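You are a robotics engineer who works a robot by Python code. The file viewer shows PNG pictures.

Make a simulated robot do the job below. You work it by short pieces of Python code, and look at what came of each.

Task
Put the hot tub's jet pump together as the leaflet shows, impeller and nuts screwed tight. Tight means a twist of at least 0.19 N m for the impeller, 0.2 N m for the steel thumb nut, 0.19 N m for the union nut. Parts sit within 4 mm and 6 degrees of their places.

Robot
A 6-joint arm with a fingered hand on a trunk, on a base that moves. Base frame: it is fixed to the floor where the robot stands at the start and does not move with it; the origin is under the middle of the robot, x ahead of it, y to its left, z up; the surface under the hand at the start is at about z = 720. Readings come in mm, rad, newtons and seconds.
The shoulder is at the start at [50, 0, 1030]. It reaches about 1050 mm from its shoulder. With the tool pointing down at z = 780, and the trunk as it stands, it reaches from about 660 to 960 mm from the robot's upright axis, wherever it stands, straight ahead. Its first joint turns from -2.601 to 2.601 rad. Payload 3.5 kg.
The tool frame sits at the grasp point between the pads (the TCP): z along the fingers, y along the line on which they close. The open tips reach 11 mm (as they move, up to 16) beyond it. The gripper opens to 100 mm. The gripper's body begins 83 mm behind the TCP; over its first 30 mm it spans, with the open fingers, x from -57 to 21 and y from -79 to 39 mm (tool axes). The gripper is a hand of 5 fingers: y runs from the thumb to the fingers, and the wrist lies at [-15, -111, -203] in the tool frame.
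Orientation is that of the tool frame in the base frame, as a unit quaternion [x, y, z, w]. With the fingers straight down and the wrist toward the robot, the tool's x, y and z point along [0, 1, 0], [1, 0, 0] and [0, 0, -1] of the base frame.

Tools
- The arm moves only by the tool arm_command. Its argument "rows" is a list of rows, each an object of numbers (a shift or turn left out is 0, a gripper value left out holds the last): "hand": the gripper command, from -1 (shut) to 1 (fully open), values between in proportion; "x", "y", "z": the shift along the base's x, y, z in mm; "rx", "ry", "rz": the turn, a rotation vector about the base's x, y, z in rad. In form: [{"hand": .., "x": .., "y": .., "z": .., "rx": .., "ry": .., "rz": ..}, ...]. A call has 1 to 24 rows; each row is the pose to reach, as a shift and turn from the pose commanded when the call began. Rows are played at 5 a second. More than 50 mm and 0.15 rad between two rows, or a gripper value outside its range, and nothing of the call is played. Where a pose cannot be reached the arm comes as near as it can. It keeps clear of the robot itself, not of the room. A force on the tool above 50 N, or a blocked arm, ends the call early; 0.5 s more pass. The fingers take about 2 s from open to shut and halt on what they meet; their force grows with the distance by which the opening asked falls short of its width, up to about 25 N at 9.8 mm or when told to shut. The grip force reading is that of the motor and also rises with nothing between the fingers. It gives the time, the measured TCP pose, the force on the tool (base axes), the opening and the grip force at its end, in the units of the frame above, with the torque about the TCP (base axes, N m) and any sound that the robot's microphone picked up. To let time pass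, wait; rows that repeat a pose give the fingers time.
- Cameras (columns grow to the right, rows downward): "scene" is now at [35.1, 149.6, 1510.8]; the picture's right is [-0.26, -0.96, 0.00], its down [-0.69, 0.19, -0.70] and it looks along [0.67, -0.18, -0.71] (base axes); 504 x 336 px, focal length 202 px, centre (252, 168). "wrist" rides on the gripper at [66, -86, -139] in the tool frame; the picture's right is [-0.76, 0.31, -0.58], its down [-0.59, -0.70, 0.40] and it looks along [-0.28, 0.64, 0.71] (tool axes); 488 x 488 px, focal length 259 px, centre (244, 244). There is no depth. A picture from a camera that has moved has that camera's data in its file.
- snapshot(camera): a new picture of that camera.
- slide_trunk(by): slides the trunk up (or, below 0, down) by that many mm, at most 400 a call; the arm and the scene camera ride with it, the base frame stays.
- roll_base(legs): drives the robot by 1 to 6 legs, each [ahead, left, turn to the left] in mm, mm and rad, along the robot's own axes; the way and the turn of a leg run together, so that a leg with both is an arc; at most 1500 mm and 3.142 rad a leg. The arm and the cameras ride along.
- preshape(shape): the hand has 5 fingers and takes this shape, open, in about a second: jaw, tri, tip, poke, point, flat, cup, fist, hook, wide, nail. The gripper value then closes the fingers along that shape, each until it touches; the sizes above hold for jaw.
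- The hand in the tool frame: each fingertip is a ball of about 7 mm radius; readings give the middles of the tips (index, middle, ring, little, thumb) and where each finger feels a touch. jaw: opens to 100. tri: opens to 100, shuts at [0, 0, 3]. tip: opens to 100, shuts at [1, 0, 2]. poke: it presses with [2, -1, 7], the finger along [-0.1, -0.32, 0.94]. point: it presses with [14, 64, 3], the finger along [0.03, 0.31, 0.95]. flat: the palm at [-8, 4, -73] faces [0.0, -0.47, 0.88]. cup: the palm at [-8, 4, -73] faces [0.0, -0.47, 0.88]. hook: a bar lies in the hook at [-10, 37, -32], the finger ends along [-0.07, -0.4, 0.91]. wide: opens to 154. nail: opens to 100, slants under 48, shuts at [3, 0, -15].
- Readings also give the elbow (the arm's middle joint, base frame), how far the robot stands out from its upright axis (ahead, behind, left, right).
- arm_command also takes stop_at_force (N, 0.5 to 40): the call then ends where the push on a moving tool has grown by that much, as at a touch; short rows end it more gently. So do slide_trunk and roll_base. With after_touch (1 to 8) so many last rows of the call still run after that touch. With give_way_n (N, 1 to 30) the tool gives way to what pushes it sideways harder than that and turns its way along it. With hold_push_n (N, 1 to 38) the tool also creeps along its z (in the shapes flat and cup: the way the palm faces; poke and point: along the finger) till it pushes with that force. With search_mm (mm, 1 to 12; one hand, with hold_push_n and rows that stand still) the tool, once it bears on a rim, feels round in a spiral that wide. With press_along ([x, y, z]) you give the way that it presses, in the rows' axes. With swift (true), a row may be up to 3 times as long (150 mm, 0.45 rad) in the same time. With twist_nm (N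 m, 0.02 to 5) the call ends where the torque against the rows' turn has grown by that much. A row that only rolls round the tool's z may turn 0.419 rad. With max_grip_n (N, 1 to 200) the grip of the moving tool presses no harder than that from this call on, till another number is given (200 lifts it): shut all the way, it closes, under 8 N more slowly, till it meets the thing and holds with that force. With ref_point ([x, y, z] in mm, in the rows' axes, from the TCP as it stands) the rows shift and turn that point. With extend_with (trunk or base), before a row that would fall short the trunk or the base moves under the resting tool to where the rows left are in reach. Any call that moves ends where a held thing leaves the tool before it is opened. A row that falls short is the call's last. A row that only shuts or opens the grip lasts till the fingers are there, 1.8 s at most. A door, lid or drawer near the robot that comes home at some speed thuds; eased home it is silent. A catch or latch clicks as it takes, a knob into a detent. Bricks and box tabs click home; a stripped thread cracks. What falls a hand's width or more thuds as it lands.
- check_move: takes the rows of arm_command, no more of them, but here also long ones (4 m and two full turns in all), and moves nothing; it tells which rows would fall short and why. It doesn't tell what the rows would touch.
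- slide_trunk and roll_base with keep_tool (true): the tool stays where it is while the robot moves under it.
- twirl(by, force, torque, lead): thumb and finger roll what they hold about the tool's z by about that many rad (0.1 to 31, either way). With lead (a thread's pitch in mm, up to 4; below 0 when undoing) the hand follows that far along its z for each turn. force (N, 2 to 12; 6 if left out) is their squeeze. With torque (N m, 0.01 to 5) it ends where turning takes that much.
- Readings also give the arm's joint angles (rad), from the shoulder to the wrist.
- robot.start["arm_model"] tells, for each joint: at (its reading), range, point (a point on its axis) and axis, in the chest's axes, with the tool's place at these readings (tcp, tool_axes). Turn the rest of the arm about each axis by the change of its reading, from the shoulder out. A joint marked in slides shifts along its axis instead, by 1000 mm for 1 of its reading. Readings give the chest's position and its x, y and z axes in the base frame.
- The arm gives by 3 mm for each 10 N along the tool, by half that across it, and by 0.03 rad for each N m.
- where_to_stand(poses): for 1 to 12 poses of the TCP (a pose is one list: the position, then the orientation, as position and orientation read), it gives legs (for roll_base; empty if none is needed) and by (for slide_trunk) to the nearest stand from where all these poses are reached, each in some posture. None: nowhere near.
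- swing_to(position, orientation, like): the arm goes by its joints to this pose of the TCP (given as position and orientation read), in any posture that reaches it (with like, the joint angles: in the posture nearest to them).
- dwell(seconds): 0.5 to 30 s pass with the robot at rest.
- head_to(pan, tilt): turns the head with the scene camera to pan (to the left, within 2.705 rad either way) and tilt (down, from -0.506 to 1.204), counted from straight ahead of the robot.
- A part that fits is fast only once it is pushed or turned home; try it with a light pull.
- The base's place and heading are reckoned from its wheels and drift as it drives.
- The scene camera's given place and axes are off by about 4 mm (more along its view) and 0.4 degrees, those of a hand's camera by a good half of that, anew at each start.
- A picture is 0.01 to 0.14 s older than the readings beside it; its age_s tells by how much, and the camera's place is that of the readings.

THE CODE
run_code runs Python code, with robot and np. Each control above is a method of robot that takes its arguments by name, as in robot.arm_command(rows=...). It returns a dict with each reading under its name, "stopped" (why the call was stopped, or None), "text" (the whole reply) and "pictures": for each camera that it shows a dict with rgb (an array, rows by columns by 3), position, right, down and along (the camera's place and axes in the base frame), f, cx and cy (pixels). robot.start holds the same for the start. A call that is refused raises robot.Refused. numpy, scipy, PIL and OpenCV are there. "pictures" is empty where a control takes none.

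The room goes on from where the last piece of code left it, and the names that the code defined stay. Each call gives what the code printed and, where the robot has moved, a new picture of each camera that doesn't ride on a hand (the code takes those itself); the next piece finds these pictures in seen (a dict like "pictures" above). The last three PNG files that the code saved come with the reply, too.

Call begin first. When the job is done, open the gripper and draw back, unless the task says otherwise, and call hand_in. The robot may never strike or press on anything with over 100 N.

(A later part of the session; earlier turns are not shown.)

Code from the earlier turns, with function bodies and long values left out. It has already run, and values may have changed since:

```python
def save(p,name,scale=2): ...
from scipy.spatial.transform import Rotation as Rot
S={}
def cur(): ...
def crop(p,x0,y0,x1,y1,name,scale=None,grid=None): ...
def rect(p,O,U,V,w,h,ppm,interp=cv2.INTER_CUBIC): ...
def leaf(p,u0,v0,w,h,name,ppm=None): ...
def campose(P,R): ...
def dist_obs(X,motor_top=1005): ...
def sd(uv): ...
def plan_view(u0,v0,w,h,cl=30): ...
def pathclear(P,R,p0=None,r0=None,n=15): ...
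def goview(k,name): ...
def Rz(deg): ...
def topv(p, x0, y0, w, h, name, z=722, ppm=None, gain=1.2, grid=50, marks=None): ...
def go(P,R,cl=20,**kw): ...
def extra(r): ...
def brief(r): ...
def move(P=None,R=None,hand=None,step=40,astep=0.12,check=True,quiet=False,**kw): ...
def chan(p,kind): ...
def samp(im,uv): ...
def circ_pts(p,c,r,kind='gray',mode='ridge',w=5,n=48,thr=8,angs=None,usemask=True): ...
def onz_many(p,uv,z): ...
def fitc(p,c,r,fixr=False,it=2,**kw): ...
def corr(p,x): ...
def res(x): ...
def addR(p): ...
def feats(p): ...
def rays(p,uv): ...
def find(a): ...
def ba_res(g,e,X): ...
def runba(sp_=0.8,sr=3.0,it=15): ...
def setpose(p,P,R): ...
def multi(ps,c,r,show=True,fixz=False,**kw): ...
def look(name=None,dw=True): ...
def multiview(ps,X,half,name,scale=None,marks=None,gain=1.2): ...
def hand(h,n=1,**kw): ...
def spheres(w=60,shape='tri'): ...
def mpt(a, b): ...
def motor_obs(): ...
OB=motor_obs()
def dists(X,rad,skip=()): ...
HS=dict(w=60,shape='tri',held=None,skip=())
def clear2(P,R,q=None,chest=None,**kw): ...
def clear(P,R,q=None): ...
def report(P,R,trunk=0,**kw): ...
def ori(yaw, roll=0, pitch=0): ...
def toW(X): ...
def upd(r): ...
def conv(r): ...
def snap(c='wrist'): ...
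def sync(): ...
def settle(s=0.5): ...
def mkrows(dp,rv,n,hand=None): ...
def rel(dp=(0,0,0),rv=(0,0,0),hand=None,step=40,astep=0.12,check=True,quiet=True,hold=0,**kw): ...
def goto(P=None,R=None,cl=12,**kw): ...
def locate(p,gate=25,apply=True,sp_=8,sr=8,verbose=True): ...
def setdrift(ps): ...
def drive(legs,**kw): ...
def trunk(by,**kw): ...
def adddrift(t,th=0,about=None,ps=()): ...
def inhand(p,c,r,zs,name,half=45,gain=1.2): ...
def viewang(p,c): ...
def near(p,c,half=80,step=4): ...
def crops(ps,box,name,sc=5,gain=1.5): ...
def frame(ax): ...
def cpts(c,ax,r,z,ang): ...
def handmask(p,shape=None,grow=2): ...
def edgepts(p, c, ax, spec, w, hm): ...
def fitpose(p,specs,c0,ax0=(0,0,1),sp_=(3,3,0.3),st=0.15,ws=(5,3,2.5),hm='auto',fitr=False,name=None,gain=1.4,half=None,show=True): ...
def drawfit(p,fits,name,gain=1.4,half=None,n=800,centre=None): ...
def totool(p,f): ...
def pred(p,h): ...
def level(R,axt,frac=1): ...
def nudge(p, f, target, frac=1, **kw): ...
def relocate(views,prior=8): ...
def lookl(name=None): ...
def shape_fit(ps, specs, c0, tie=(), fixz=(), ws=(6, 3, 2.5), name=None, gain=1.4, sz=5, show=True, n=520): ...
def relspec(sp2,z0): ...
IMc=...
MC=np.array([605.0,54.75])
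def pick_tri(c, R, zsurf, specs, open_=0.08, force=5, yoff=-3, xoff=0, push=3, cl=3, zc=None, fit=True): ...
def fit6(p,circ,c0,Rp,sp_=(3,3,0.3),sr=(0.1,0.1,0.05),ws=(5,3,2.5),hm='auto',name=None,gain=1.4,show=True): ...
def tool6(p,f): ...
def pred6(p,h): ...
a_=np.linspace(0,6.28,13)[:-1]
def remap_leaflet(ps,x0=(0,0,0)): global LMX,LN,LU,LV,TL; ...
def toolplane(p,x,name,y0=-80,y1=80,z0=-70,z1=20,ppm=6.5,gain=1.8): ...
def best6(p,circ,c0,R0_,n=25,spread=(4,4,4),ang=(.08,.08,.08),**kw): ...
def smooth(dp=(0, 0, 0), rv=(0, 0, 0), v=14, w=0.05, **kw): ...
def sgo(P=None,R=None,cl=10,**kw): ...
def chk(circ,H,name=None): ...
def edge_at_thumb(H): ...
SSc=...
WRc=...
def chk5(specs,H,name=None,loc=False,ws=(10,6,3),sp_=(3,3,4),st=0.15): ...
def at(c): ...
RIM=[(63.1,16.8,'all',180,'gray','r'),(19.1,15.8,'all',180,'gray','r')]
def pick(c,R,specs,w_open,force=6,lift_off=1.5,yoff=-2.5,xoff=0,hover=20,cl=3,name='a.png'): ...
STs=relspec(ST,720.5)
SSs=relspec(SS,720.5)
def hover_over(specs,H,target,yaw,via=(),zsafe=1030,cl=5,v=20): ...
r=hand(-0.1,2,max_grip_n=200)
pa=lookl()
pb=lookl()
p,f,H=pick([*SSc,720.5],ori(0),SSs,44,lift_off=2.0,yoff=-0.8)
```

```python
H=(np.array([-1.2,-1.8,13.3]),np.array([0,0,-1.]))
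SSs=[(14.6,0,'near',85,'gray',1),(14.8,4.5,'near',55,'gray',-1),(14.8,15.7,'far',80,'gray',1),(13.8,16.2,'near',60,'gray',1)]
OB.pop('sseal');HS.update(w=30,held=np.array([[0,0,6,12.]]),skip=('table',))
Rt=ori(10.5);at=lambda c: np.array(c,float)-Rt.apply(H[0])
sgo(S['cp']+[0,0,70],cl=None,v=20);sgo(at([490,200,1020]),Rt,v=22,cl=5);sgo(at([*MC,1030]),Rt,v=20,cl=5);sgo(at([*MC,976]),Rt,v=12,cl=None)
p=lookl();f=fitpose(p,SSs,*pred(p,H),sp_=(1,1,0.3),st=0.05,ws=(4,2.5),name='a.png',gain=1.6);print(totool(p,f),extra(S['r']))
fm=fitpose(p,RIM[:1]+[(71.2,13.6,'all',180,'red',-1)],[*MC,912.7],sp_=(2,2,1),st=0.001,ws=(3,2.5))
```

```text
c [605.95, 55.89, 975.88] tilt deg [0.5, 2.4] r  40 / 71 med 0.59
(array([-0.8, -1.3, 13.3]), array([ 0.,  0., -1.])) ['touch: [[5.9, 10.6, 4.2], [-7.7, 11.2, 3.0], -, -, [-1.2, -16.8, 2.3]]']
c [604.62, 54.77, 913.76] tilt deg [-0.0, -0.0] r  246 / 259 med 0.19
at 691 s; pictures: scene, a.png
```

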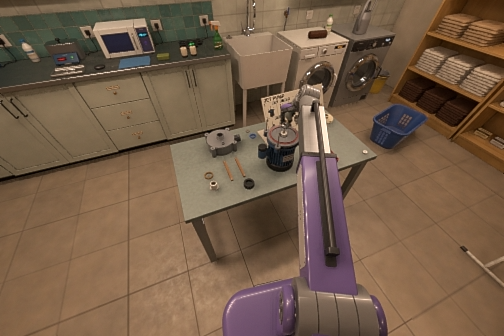

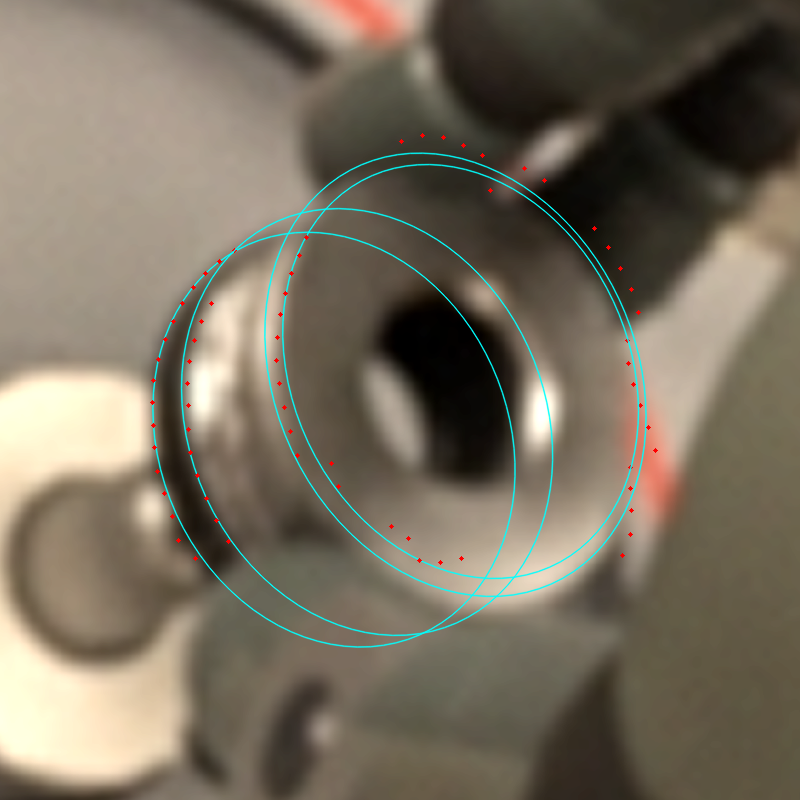

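```python
rel([-0.7,-0.7,-6])
r=rel([0,0,-26],step=2,stop_at_force=3,quiet=False)
if not r['stopped']: r=rel([0,0,-11],step=0.8,stop_at_force=3,quiet=False)
p=lookl();print(pred(p,H));brief(S['r']);crops([p],(185,250,285,350),'a.png',sc=7,gain=1.5)
```

```text
t 694.6 pos [607.   56.4 957. ] F [-0.1, -0.3, -0.8] M [-0.02, -0.05, 0.0] w 20.6 g 5.8 stop None ['touch: [[7.4, 11.2, 3.8], [-7.0, 10.4, 3.2], -, -, [-0.5, -16.3, 3.0]]']
t 697.2 pos [606.1  56.5 952.1] F [-0.6, -1.7, 1.2] M [0.01, 0.01, 0.02] w 20.7 g 6.0 stop stopped in row 11: the force on the tool changed by as much as was asked; the commanded pose now lies on the row's line, as far along as the tool got ['touch: [[5.5, 11.1, 4.2], [-6.9, 11.9, 3.7], -, -, [-0.2, -15.4, 3.1]]', "stopped in row 11: the force on the tool changed by as much as was asked; the commanded pose now lies on the row's line, as far along as the tool got"]
(array([605.4,  55.1, 938.4]), array([-0., -0.,  1.]))
t 697.7 pos [606.1  56.5 952.1] F [0.0, -0.78, 0.91] M [0.01, 0.04, -0.01] w 20.7 g 6.8 stop None ['touch: [[6.2, 11.1, 3.9], [-7.0, 11.8, 3.3], -, -, [-1.3, -16.2, 2.8]]']
at 698 s; pictures: scene, a.png
```

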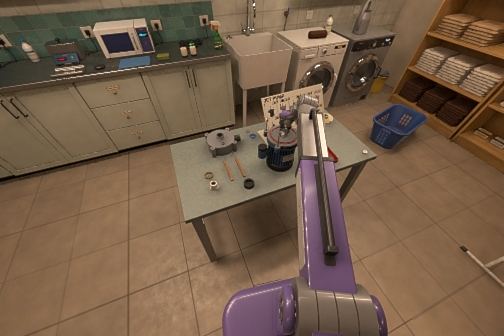

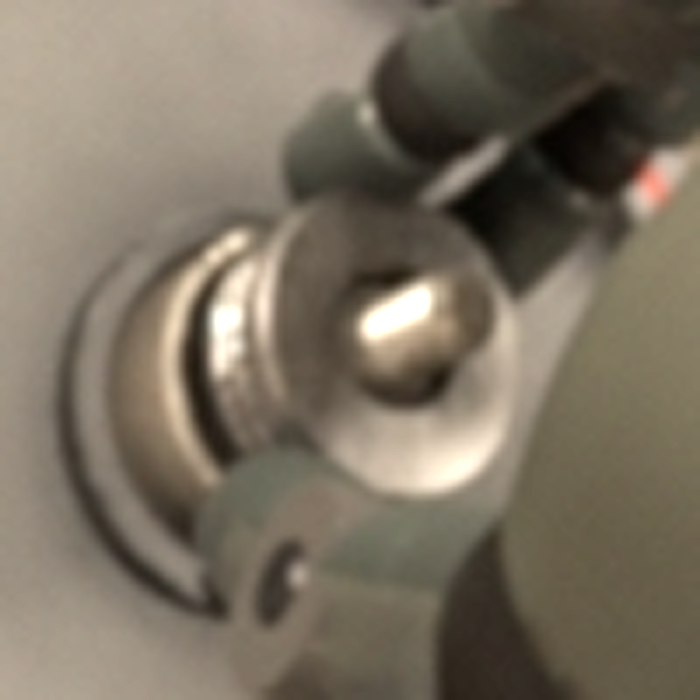

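```python
r=hand(-0.1,2,max_grip_n=200);brief(r);HS.update(w=46,held=None,skip=())
rel([0,0,45],step=15);pa=lookl();crops([pa],(150,260,280,390),'a.png',sc=6,gain=1.4)
rel([0,0,50],step=25);goto([600,150,1130],ori(0))
print(S['r']['robot x, y, heading'])
drive([[210,-515,0]])
ps=relocate([([700,-250,1080],ori(5)),([760,-400,950],ori(15))]);save(ps[-1],'w.png')
```

```text
t 699.6 pos [606.2  56.6 951.7] F [-0.08, -0.14, 0.14] M [0.01, -0.04, -0.01] w 46.0 g 0.0 stop None []
[-190.5, 212.4, 0.013]
t 707.0 pos [ 821.4 -364.2 1127.6] F [0.3, 0.0, 0.1] M [0.04, 0.02, 0.01] w 46.0 g 0.1 stop None []
[38.4, -306.2, 0.02]
locate 252 / 279 d [-4.3  5.4  0.6 -0.8  0.5 -2.7] sig [0.1 0.2 0.2]
locate 200 / 226 d [-4.4  5.5  1.3 -0.4 -0.8 -2.4] sig [0.1 0.1 0.2]
drift -0.58 [-1.5  5.3  0. ] [[-0.1, -0.1, 0.6], [0.1, 0.1, 1.3]]
at 713 s; pictures: scene, a.png, w.png
```

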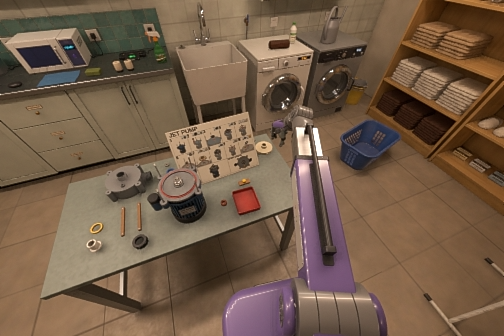

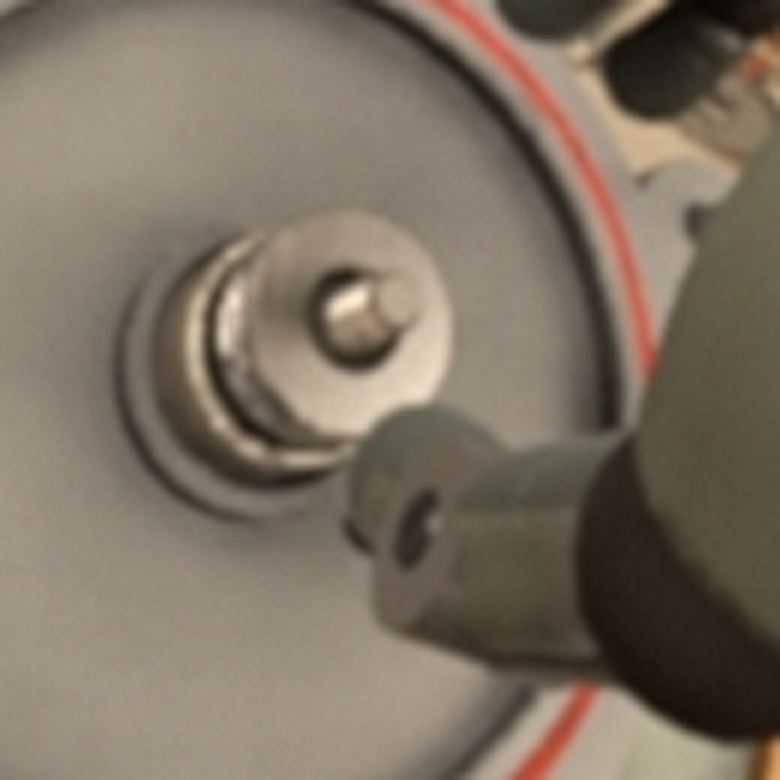

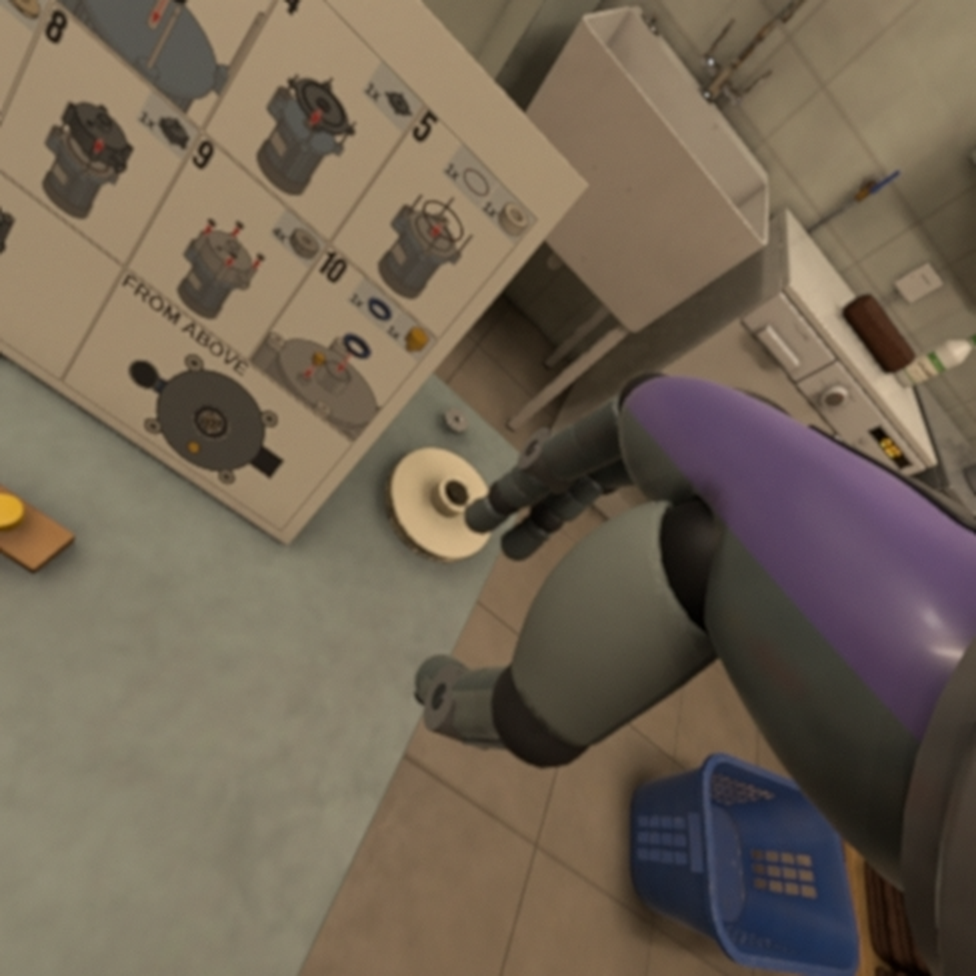

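```python
HS.update(w=46,skip=('imp','impeye'))
for yaw in(5,15,25):
    for z in(749,820): report([*IMc,z],ori(yaw))
IMs=[(52.3,0,'all',180,'gray',-1),(12.0,18.2,'all',180,'gray',1)]
goto([900,-420,880],ori(18))
p,f,H=pick([*IMc,736.4],ori(18),IMs,46,force=9,lift_off=1.0,yoff=-1,cl=10)
```

```text
[ 947.  -386.8  749. ] q [0.16, 1.38, 0.0, 0.3, 0.21, -0.76, -0.34] err 0.0 [('table', 18), ('leaflet', 22), ('stud2', 255), ('ear2', 258)]
[ 947.  -386.8  820. ] q [0.16, 1.47, 0.0, 0.29, 0.19, -0.84, -0.32] err 0.0 [('leaflet', 56), ('table', 90), ('stud2', 259), ('ear2', 271)]
[ 947.  -386.8  749. ] q [0.18, 1.38, 0.0, 0.31, 0.36, -0.81, -0.61] err 0.0 [('table', 18), ('leaflet', 36), ('stud2', 265), ('ear2', 268)]
[ 947.  -386.8  820. ] q [0.18, 1.47, 0.0, 0.3, 0.33, -0.9, -0.56] err 0.0 [('leaflet', 65), ('table', 90), ('stud2', 269), ('ear2', 281)]
[ 947.  -386.8  749. ] q [0.2, 1.38, 0.0, 0.32, 0.47, -0.89, -0.84] err 0.0 [('table', 18), ('leaflet', 52), ('stud2', 273), ('ear2', 276)]
[ 947.  -386.8  820. ] q [0.2, 1.47, 0.0, 0.31, 0.44, -0.97, -0.79] err 0.0 [('leaflet', 65), ('table', 90), ('stud2', 277), ('ear2', 289)]
c [947.97, -387.65, 736.14] tilt deg [0.0, 0.0] r  101 / 150 med 0.48
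t 723.7 pos [ 949.7 -388.4  748.3] F [-1.0, 0.5, 1.4] M [-0.02, 0.01, 0.01] w 46.4 g 0.1 stop stopped in row 9: the force on the tool changed by as much as was asked; the commanded pose now lies on the row's line, as far along as the tool got ['touch: [-, -, -, -, [4.8, -34.3, 11.8]]', "stopped in row 9: the force on the tool changed by as much as was asked; the commanded pose now lies on the row's line, as far along as the tool got"]
touch z 748.3
c [948.83, -386.69, 736.24] tilt deg [0.0, 0.0] r  94 / 147 med 0.39
before [ 0.8 -1.1 14.7]
t 727.8 pos [ 950.2 -387.7  750.5] F [0.1, -0.13, -0.22] M [-0.02, 0.02, -0.01] w 25.7 g 8.0 stop None ['touch: [[8.4, 13.3, 4.2], [-6.8, 10.8, 3.2], -, -, [1.2, -19.5, 3.3]]']
c [947.29, -386.92, 736.24] tilt deg [-0.3, 1.5] r  106 / 145 med 0.38
c [946.18, -386.83, 748.74] tilt deg [-0.8, 2.7] r  112 / 147 med 0.38
  in hand [0.89, -2.44, 14.83] [2.7 0. ] [-0.37, 0.35, -1.14] 25.1 9.1 ['touch: [[8.7, 13.2, 4.4], [-7.0, 11.4, 3.7], -, -, [1.6, -18.9, 2.7]]']
at 730 s; pictures: scene, a.png
```

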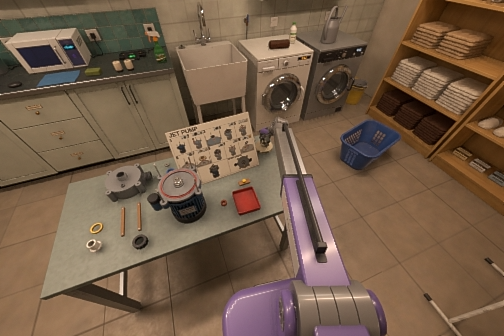

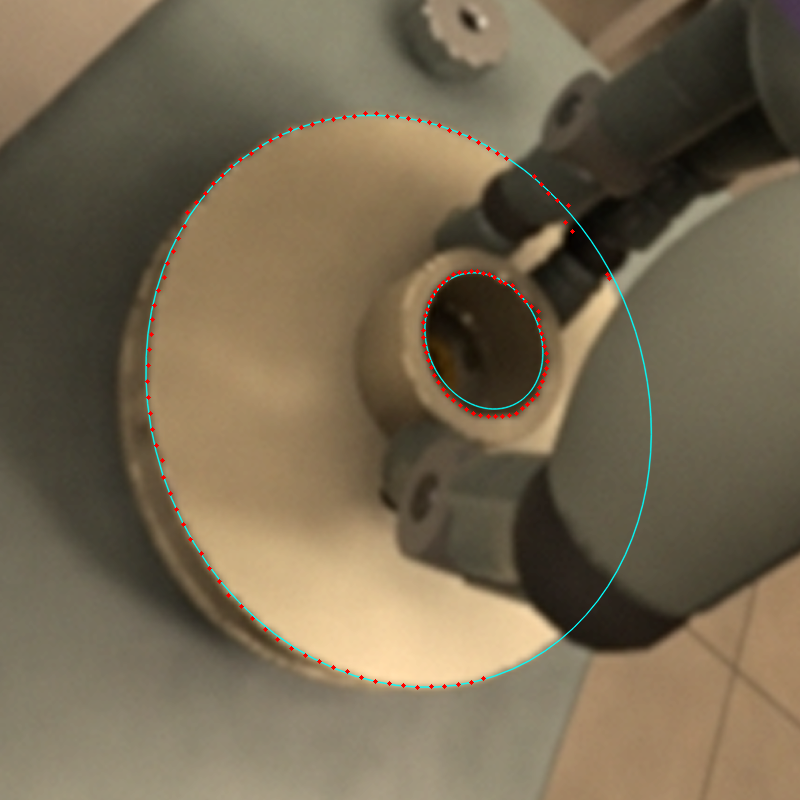

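```python
IMs=[(52.3,0,'all',180,'gray',-1),(12.4,17.7,'all',180,'gray',1)]
f=fitpose(p,IMs[:1],*pred(p,H),sp_=(2,2,1),st=0.1,ws=(4,2.5))
f=fitpose(p,IMs,*pred(p,H),sp_=(2,2,1),st=0.1,ws=(4,2.5),fitr=True);H=totool(p,f);print(H)
OB.pop('imp');OB.pop('impeye');OB['shaft']=(*MC,16,900,966)
HS.update(w=32,held=np.array([[45*np.cos(a),45*np.sin(a)-2,22,10] for a in a_]),skip=('table',))
sgo(S['cp']+[-20,-25,40],cl=5,v=12)
p,f,H=hover_over(IMs,H,[*MC,995],10.5,via=[[760,-380,950],[700,-200,1050]],zsafe=1050);save(p,'w.png');print(p['Pt']-p['P'])
```

```text
c [946.26, -386.96, 748.06] tilt deg [-0.6, 1.2] r  82 / 87 med 0.18
c [945.69, -386.83, 749.05] tilt deg [-0.3, 1.0] r [52.07, 12.73] 140 / 146 med 0.22
(array([ 1. , -2.9, 14.5]), array([ 0.,  0., -1.]))
c [602.54, 57.93, 1048.45] tilt deg [0.3, 3.3] r  128 / 152 med 0.26
  in hand [2.76, -3.45, 16.65] [4.3 0.9] [0.21, 0.08, -1.32] 23.9 9.3 ['touch: [[8.0, 12.8, 3.7], [-4.7, 10.9, 2.9], -, -, [0.8, -19.7, 3.5]]']
c [602.96, 55.42, 995.55] tilt deg [0.6, -1.6] r  132 / 153 med 0.25
  in hand [2.29, -3.37, 16.97] [2.7 1.4] [-0.18, -0.25, -0.85] 23.6 8.7 ['touch: [[7.9, 12.0, 4.9], [-5.4, 10.8, 3.5], -, -, [0.5, -19.3, 3.0]]']
[-1.4  0.1  0.5]
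at 748 s; pictures: scene, w.png
```

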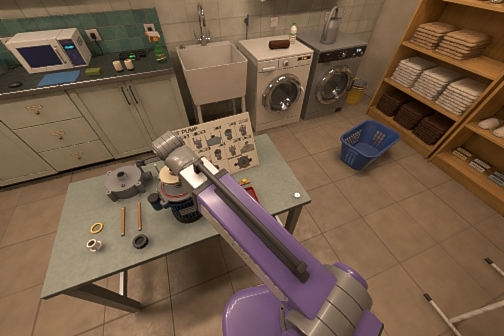

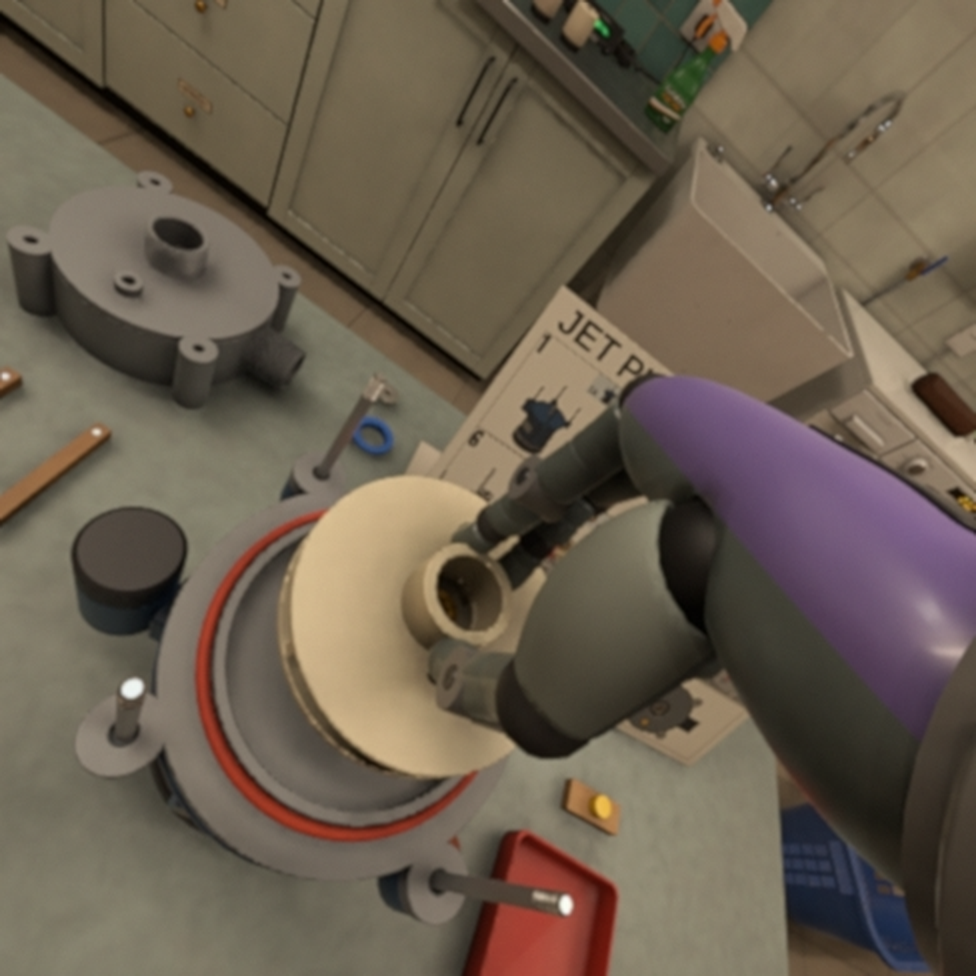

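```python
IMs=[(52.2,0,'all',180,'gray',-1),(12.7,17.7,'all',180,'gray',1)]
f=fitpose(p,IMs,*pred(p,H),sp_=(2,2,2),st=0.1,ws=(4,2.5));H=totool(p,f)
MOTS=[(71.2,13.6,'near',100,'red',-1)]
fm=fitpose(p,MOTS,[*MC,912.7],sp_=(2,2,0.3),st=0.001,ws=(3,2.5))
nudge(p,f,[*MC,986])
p,f,H=chk5(IMs,H,ws=(4,2.5),sp_=(1,1,1),loc=True,name='a.png');fm=fitpose(p,MOTS,[*MC,912.7],sp_=(2,2,0.3),st=0.001,ws=(3,2.5))
nudge(p,f,[*MC,984.5],frac=0.7)
r=rel([0,0,-16],step=0.8,stop_at_force=2.5,quiet=False)
p,f,H=chk5(IMs,H,ws=(4,2.5),sp_=(1,1,1),loc=True)
```

```text
c [602.86, 55.57, 995.59] tilt deg [0.9, -1.9] r  138 / 150 med 0.15
c [604.86, 54.84, 912.83] tilt deg [0.0, -0.0] r  100 / 100 med 0.01
nudge [ 1.9 -0.3 -9.4] [-1.9 -0.9  0. ]
c [605.35, 55.84, 986.3] tilt deg [0.0, -0.3] r  141 / 154 med 0.15
  in hand [3.21, -3.46, 17.05] [2.2 1.5] [0.35, 0.03, -1.16] 23.6 9.3 ['touch: [[8.0, 12.6, 3.7], [-4.6, 10.8, 2.2], -, -, [1.1, -18.9, 3.5]]']
c [605.09, 54.8, 912.84] tilt deg [-0.0, -0.0] r  100 / 100 med 0.02
nudge [-0.4 -1.  -1.8] [-0.2 -0.   0. ]
t 751.1 pos [610.5  50.8 999.1] F [-1.5, -1.0, -1.1] M [0.01, 0.01, -0.03] w 24.3 g 9.3 stop stopped in row 5: the force on the tool changed by as much as was asked; the commanded pose now lies on the row's line, as far along as the tool got ['touch: [[8.1, 12.4, 3.7], [-6.3, 10.6, 2.8], -, -, [-0.6, -17.8, 2.8]]', "stopped in row 5: the force on the tool changed by as much as was asked; the commanded pose now lies on the row's line, as far along as the tool got"]
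c [604.83, 53.42, 981.84] tilt deg [0.3, 0.5] r  137 / 151 med 0.23
  in hand [2.54, -3.5, 16.71] [2.5 1.7] [0.45, 0.15, -0.26] 24.2 8.9 ['touch: [[8.3, 13.1, 3.5], [-6.1, 11.3, 2.7], -, -, [0.8, -19.3, 3.8]]']
at 752 s; pictures: scene, a.png
```

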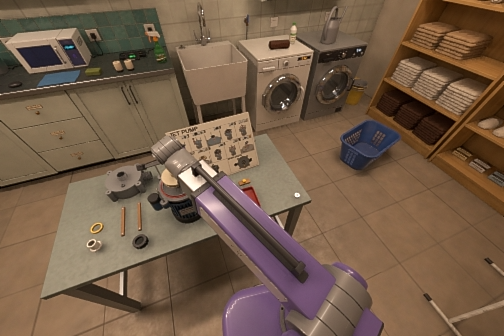

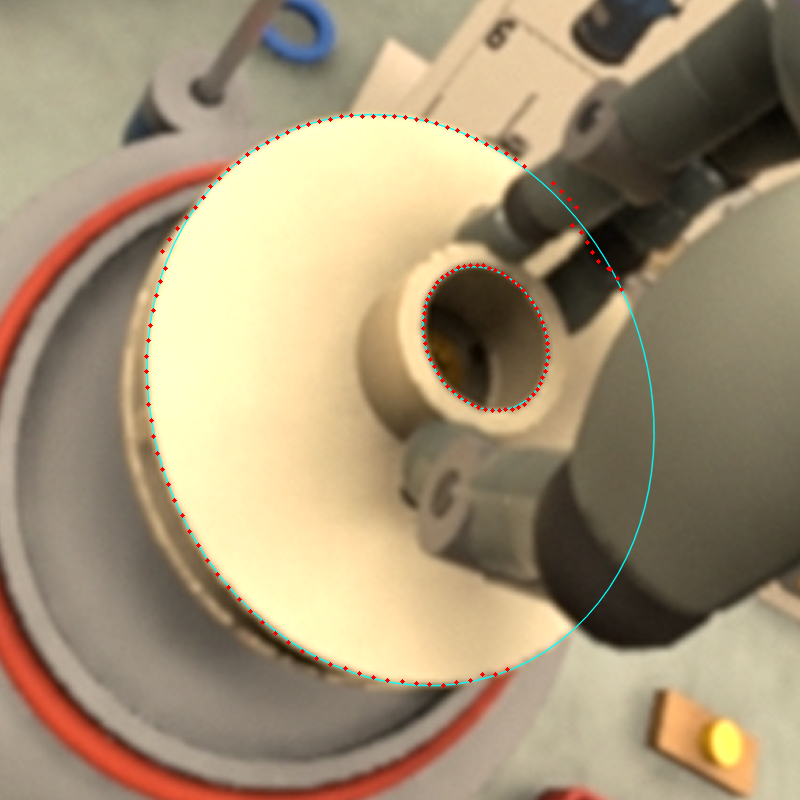

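```python
rel([0.1,1.3,1.0]);p,f,H=chk5(IMs,H,ws=(4,2.5),sp_=(1,1,1),loc=True)
d=MC-f['c'][:2]
r=rel([d[0]*0.8,d[1]*0.8,0]);r=rel([0,0,-8],step=0.5,stop_at_force=3.5,quiet=False)
p,f,H=chk5(IMs,H,ws=(4,2.5),sp_=(1,1,1),loc=True,name='a.png')
```

```text
c [604.98, 54.84, 982.67] tilt deg [0.5, 0.5] r  138 / 153 med 0.13
  in hand [2.89, -3.64, 16.79] [2.4 1.8] [0.31, 0.07, -1.04] 24.2 9.1 ['touch: [[7.5, 13.1, 3.2], [-4.6, 10.5, 3.6], -, -, [0.0, -18.9, 2.7]]']
t 756.2 pos [609.5  51.6 993.7] F [0.5, 0.4, -2.0] M [0.0, 0.0, 0.0] w 23.9 g 9.8 stop stopped in row 14: the force on the tool changed by as much as was asked; the commanded pose now lies on the row's line, as far along as the tool got ['touch: [[7.9, 12.5, 3.5], [-5.9, 10.2, 2.8], -, -, [0.5, -18.9, 3.7]]', "stopped in row 14: the force on the tool changed by as much as was asked; the commanded pose now lies on the row's line, as far along as the tool got"]
c [605.07, 54.79, 975.62] tilt deg [0.2, 0.0] r  138 / 152 med 0.2
  in hand [3.08, -3.47, 17.1] [2.  1.5] [0.35, 0.32, -2.91] 23.9 9.1 ['touch: [[8.4, 13.5, 4.0], [-4.7, 11.1, 3.0], -, -, [0.6, -19.3, 2.9]]']
at 757 s; pictures: scene, a.png
```

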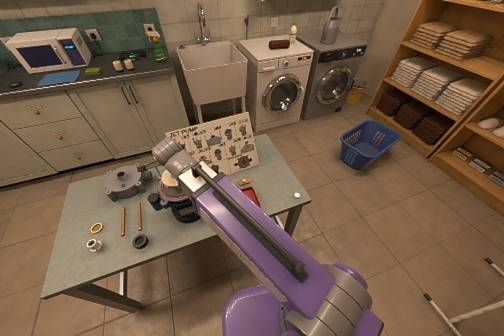

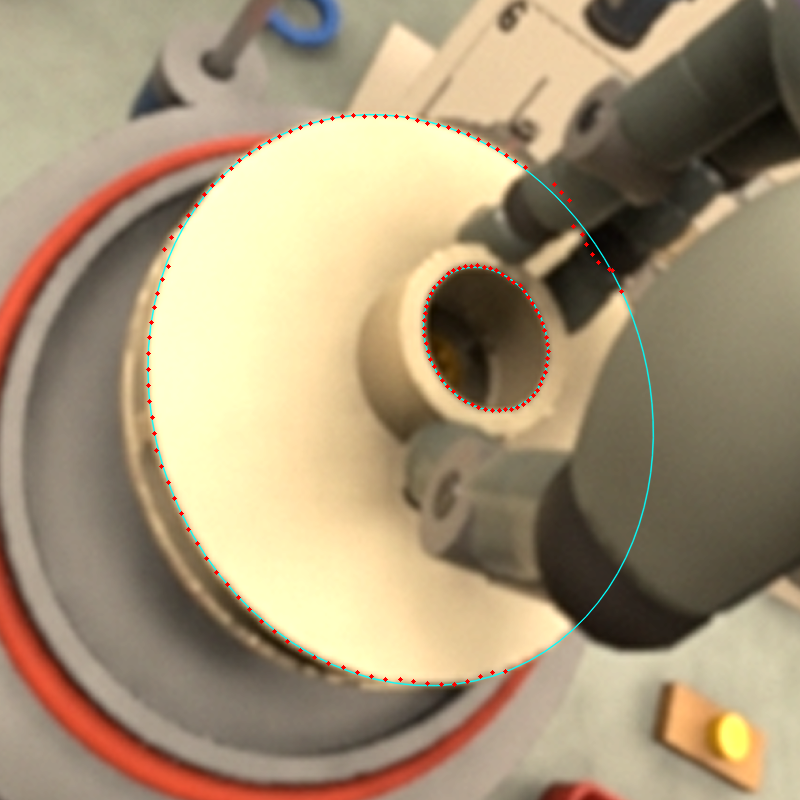

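```python
def turn_about(axis_xy,deg,dz=0,astep=0.1,**kw):
    # turn the tool about the vertical through axis_xy (world, relative to commanded pose)
    n=int(max(1,np.ceil(abs(np.radians(deg))/astep)));rows=[];o=S['cp']-np.array([axis_xy[0],axis_xy[1],S['cp'][2]])
    for i in range(1,n+1):
        a=np.radians(deg)*i/n;dp=Rot.from_rotvec([0,0,a]).apply(o)-o+[0,0,dz*i/n];rows+=mkrows(dp,[0,0,a],1)
    c=robot.check_move(rows=rows)['text']
    if not c.startswith('every row'): raise RuntimeError(c)
    r=upd(robot.arm_command(rows=rows,**kw));S['cp']=S['cp']+dp;S['cR']=Rot.from_rotvec([0,0,a])*S['cR']
    if r['stopped'] or 'hold_push_n' in kw: sync()
    brief(r);return r
def yaw_now(): v=cur()[1].apply([0,1,0]);return np.degrees(np.arctan2(v[1],v[0]))
rel([0,0,-0.8]);settle();brief(S['r'])
ax=(S['cp']+S['cR'].apply(H[0]))[:2]
r=turn_about(ax,-50,dz=-0.2,twist_nm=0.15);print([l for l in r['text'].split('\n') if 'joints allow' in l])
p,f,H=chk5(IMs,H,ws=(4,2.5),sp_=(1,1,1),loc=True,name='a.png');print(yaw_now())
```

```text
t 757.6 pos [609.6  51.7 993.5] F [-0.77, -0.08, -0.79] M [0.01, 0.0, 0.0] w 23.9 g 9.5 stop None ['touch: [[7.9, 12.7, 4.0], [-5.1, 11.4, 3.2], -, -, [0.3, -18.3, 3.5]]']
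t 759.8 pos [605.7  51.4 991.6] F [-0.6, 0.5, 0.2] M [-0.01, 0.04, 0.1] w 23.7 g 8.9 stop None ['touch: [[8.2, 13.3, 4.3], [-4.7, 11.7, 2.4], -, -, [0.3, -19.1, 2.7]]']
["joints allow a turn about the tool's z of: [0.698, -2.269]"]
c [605.33, 54.81, 975.32] tilt deg [0.1, -0.2] r  142 / 153 med 0.15
  in hand [2.7, -3.69, 16.73] [2.2 1.8] [-0.5, -0.2, -0.2] 23.7 9.1 ['touch: [[8.1, 13.0, 4.3], [-5.2, 10.8, 3.1], -, -, [-0.5, -18.9, 3.3]]']
-39.27004418049466
at 760 s; pictures: scene, a.png
```

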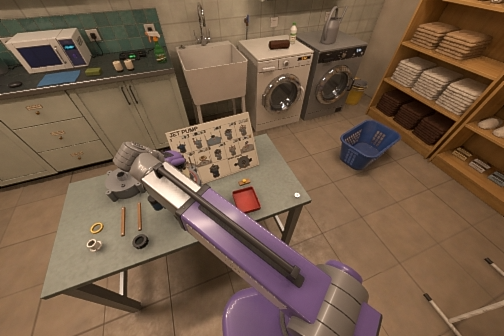

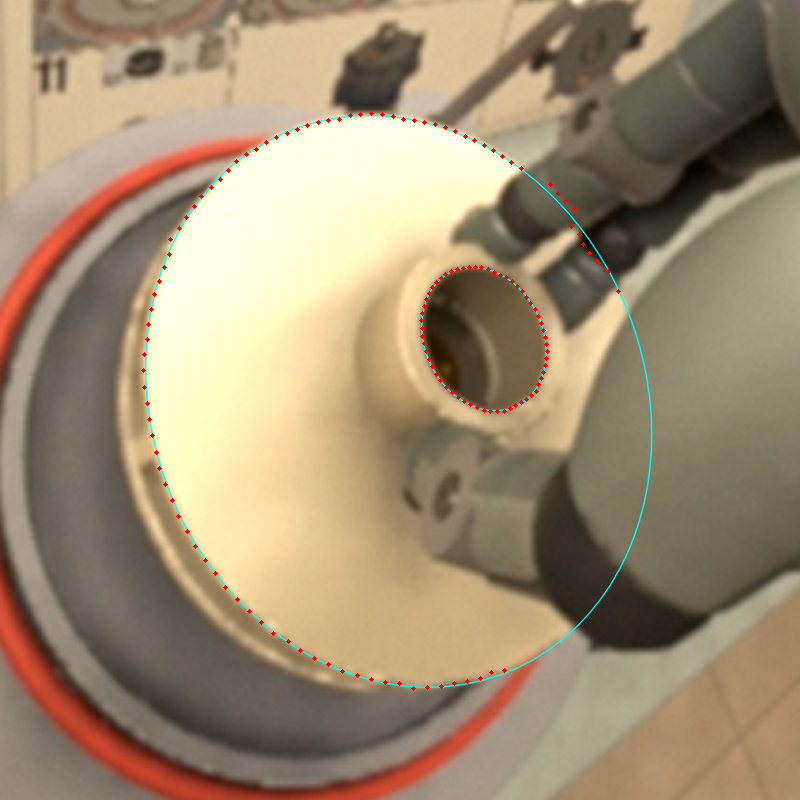

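```python
r=hand(-0.1,2,max_grip_n=200);brief(r);HS.update(w=46,held=None,skip=('shaft',))
rel([0,0,30],step=10)
goto([*MC,1030],ori(20),cl=5)
upd(robot.preshape(shape='tip'));hand(-0.15,2);HS.update(shape='tip')
goto([*MC,1005],ori(20),cl=None)
p=lookl();f=fitpose(p,IMs,[*MC,975.3],sp_=(0.5,0.5,2),st=0.05,ws=(4,2.5));print(p['Pt']-p['P'])
d=np.array([*MC,f['c'][2]+13.5])-p['Pt'];print(d)
rel(d,step=4,stop_at_force=3,quiet=False);p=lookl();print(p['Pt'])
r=upd(robot.twirl(by=6.28,force=6,torque=0.15,lead=1.25));brief(r);settle();sync()
p=lookl();f=fitpose(p,IMs,[*MC,974],sp_=(0.5,0.5,2),st=0.05,ws=(4,2.5),name='a.png')
```

```text
t 762.0 pos [605.9  51.4 991.7] F [-0.18, -0.07, 0.0] M [0.0, -0.03, -0.03] w 46.0 g 0.1 stop None []
c [605.17, 54.64, 975.56] tilt deg [0.3, 0.0] r  149 / 156 med 0.15
[-0.9 -0.   0.2]
[  0.2  -1.  -15.6]
t 771.7 pos [606.1  53.9 988.3] F [0.0, -0.2, 1.0] M [0.0, 0.05, 0.02] w 40.4 g 0.1 stop None ['touch: [-, -, -, -, [4.1, -31.9, 12.4]]']
[605.4  54.1 988.6]
t 796.8 pos [607.   54.2 986.4] F [0.67, -0.18, 1.63] M [-0.02, 0.05, 0.0] w 35.3 g 0.1 stop None ['touch: [-, -, -, -, [-3.8, -27.7, 12.6]]', 'fingers rolled: 6.266', 'strokes: 11']
c [606.12, 54.88, 973.62] tilt deg [0.6, 0.2] r  135 / 145 med 0.14
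at 798 s; pictures: scene, a.png
```

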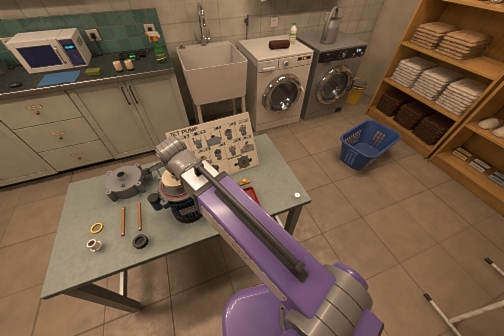

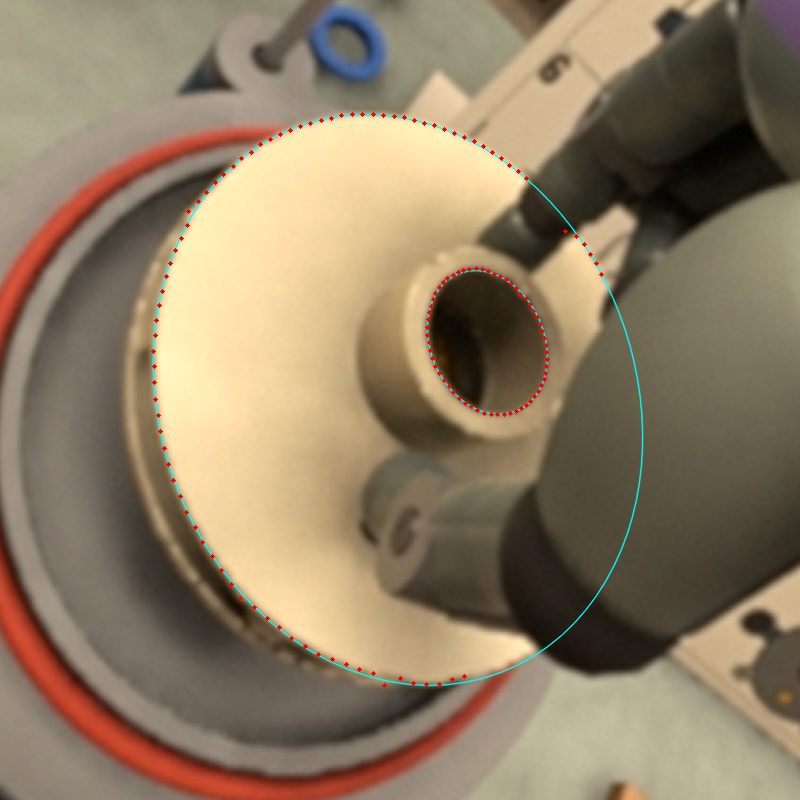

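```python
rel([-0.5,0.3,2.8])
for i in range(3):
    r=upd(robot.twirl(by=15,force=7,torque=0.15,lead=1.25));brief(r);settle();sync();ex=extra(r)
    p=lookl();f=fitpose(p,IMs,[*MC,f['c'][2]-1.5],sp_=(0.5,0.5,2),st=0.05,ws=(5,2.5),name='a.png');print(p['Pt'])
    if len([e for e in ex if not e.startswith(('touch','fingers rolled','strokes'))]): break
```

```text
t 860.0 pos [606.2  55.6 988.6] F [0.11, -0.02, 0.0] M [-0.01, 0.02, 0.0] w 33.6 g 0.1 stop the twist at the wrist rose to the torque asked for ['fingers rolled: 12.357', 'strokes: 20', 'stopped: the twist at the wrist rose to the torque asked for']
c [605.39, 54.75, 970.47] tilt deg [0.2, -0.1] r  144 / 147 med 0.15
[606.1  54.7 987.3]
at 863 s; pictures: scene, a.png
```

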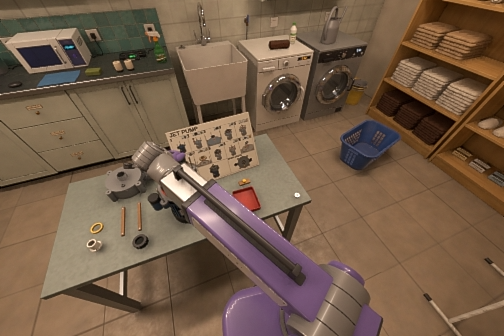

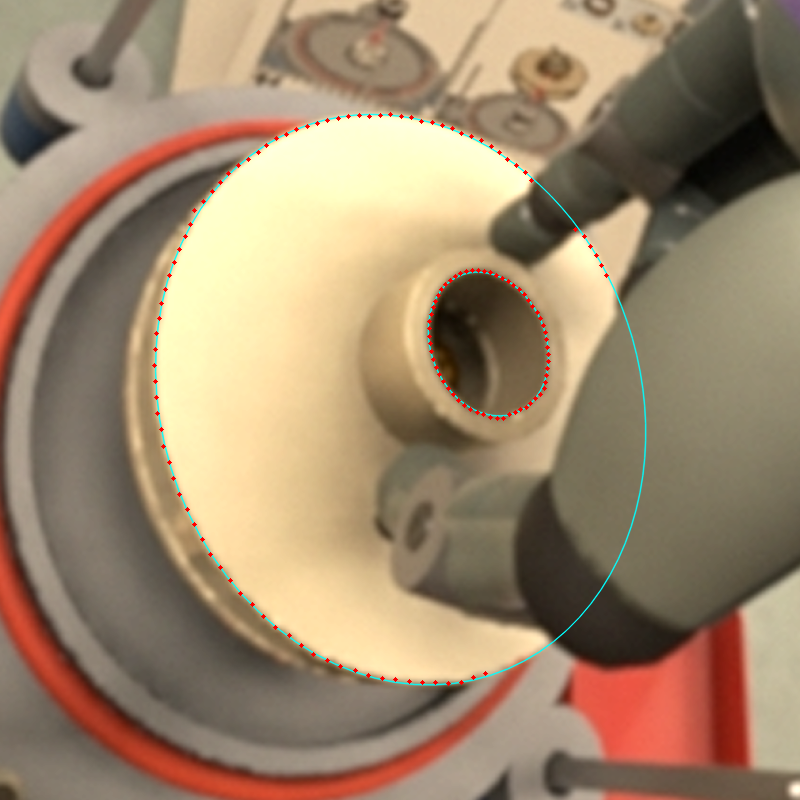

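```python
hand(-0.1,2,max_grip_n=200);rel([0,0,35],step=12)
upd(robot.preshape(shape='tri'));hand(-0.1,2);HS.update(shape='tri')
goto([*MC,1015],ori(40),cl=None)
p=lookl();d=np.array([*MC,984.5])-p['Pt']-p['Rt'].apply([0,-0.8,0]);rel(d,step=6,stop_at_force=3)
def mz(n=6):
    rs=[upd(robot.dwell(seconds=0.5)) for _ in range(n)];return np.mean([r['moment'] for r in rs],0),np.mean([r['mean force'] for r in rs],0)
print('free',[np.round(v,3).tolist() for v in mz()])
r=hand(-1,3,max_grip_n=22);brief(r);print('gripped',[np.round(v,3).tolist() for v in mz()])
ax=S['cp'][:2].copy()
for i in range(10):
    r=turn_about(ax,-4,astep=0.035);m,F_=mz(3);print(i,round(yaw_now(),1),m.round(3).tolist(),F_)
    if m[2]>0.27: break
```

```text
free [[0.0, 0.007, -0.003], [0.015, 0.07, 0.208]]
t 884.7 pos [606.1  56.8 984.6] F [0.85, 1.17, 0.25] M [-0.02, -0.03, -0.01] w 21.4 g 22.2 stop None ['touch: [[8.1, 14.1, 2.7], [-7.3, 15.4, 3.8], -, -, [1.3, -17.0, 3.3]]']
gripped [[0.022, -0.02, 0.042], [1.31, 2.793, 0.152]]
t 888.7 pos [604.4  56.2 983.9] F [1.4, 5.8, 0.6] M [0.06, 0.02, 0.14] w 21.4 g 21.5 stop None ['touch: [[6.7, 14.2, 4.2], [-8.1, 15.8, 4.2], -, -, [-0.9, -17.7, 3.3]]']
0 36.3 [0.02, 0.003, 0.1] [0.5 6.  0. ]
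t 890.9 pos [604.2  56.4 984. ] F [0.2, 7.7, -0.2] M [-0.02, 0.02, 0.17] w 20.2 g 22.1 stop None ['touch: [[7.8, 14.1, 2.1], [-8.0, 14.6, 3.6], -, -, [-1.6, -17.0, 2.0]]']
1 32.4 [0.0, -0.01, 0.173] [0.4 6.5 0.1]
t 893.2 pos [604.6  56.7 983.8] F [1.7, 6.3, 0.1] M [0.06, -0.02, 0.35] w 20.8 g 22.1 stop None ['touch: [[7.8, 14.1, 4.1], [-5.6, 15.2, 3.5], -, -, [-2.0, -16.4, 1.6]]']
2 29.0 [0.07, -0.033, 0.357] [ 0.8  7.7 -0. ]
at 895 s; pictures: scene
```

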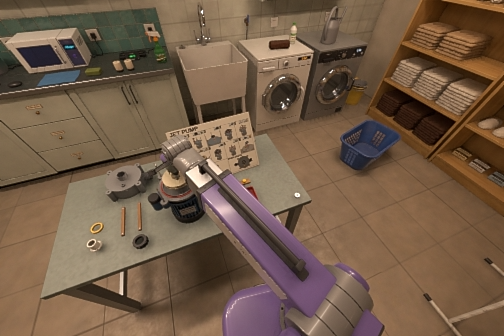

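```python
r=hand(-0.05,2,max_grip_n=200);brief(r);settle();sync()
rel([0,0,45],step=15);p=lookl();f=fitpose(p,IMs,[*MC,970.5],sp_=(0.5,0.5,2),st=0.05,ws=(5,2.5));ZI=f['c'][2]
OB['shaft']=(*MC,16,900,989);OB['impeller']=(*MC,53,950,971);HS.update(skip=())
goto([640,0,1130],ori(10))
print(S['r']['robot x, y, heading'])
drive([[-115,520,0]])
ps=relocate([([680,60,1100],ori(0)),([650,20,1080],ori(10))])
HV=[]
for P_,R_ in [([760,300,1000],ori(10)),([800,340,930],ori(-20)),([770,400,920],ori(25)),([620,440,860],ori(15))]:
    goto(P_,R_);HV.append(lookl())
save(HV[1],'w.png');save(HV[2],'a.png')
```

```text
t 897.5 pos [605.4  59.7 983.5] F [0.3, 0.15, -0.07] M [-0.03, 0.02, 0.03] w 48.7 g 0.1 stop None []
c [606.06, 54.67, 970.53] tilt deg [0.4, -0.1] r  172 / 174 med 0.14
[38.3, -302.0, 0.024]
t 904.5 pos [ 519.6  517.6 1131.1] F [0.4, 0.6, 0.2] M [0.01, 0.0, -0.02] w 48.6 g 0.1 stop None []
[-92.3, 218.8, 0.012]
locate 148 / 163 d [ 1.5 -8.8  1.   0.   0.5 -1. ] sig [0.2 0.1 0.4]
locate 136 / 147 d [ 0.8 -8.8  0.1 -0.8  0.7 -1.1] sig [0.3 0.2 0.3]
drift -0.64 [-0.4 -2.8  0. ] [[0.3, 0.1, 1.0], [-0.3, -0.1, 0.1]]
at 923 s; pictures: scene, w.png, a.png
```

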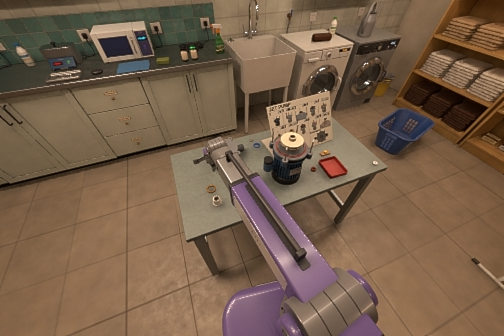

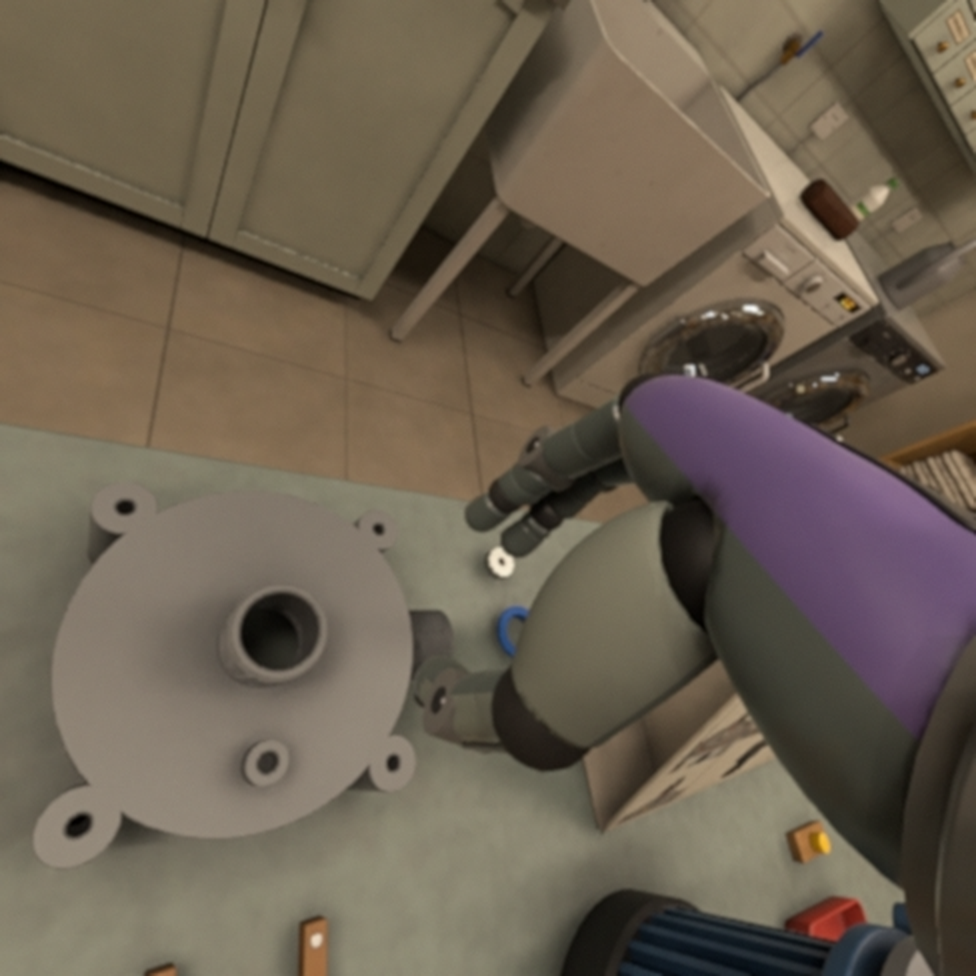

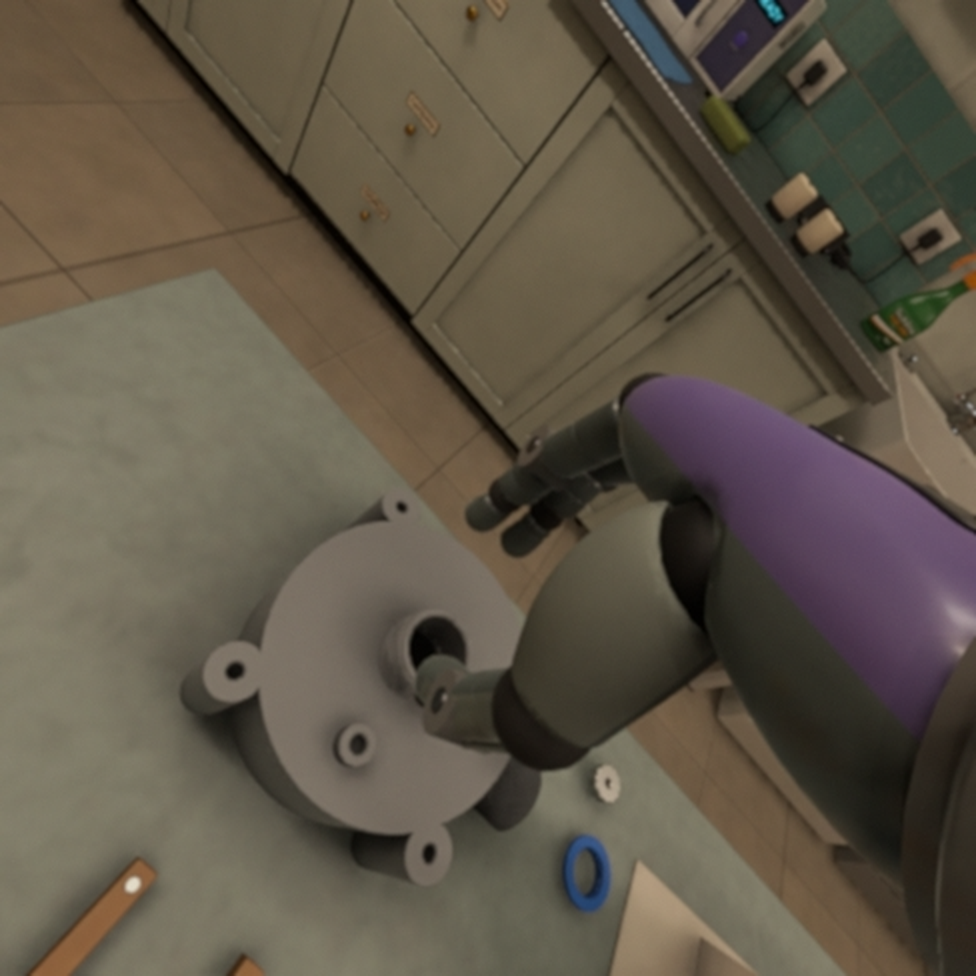

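```python
hand(0.2,2);HS.update(w=60,skip=('table','wear'))
goto([583,463,790],ori(15));pa=lookl();goto([582,463,755],ori(15),cl=5);pb=lookl()
WRc,WR=shape_fit([pa,pb,HV[3]],[(23.7,728.5,'far',80,'yel',-1),(23.7,720.5,'near',70,'yel',-1),(17.5,728.5,'near',70,'yel',1),(17.5,720.5,'far',70,'yel',1)],WRc,tie=[(0,1,'r'),(0,2,'z'),(1,3,'z'),(2,3,'r')],fixz=[1],ws=(4,2),name='a.png',gain=1.3)
```

```text
few 10
xy [583.8, 461.16] [(23.7, 724.2), (23.7, 720.5), (18.8, 724.2), (18.8, 720.5)] med 0.39 295
at 928 s; pictures: scene, a.png
```

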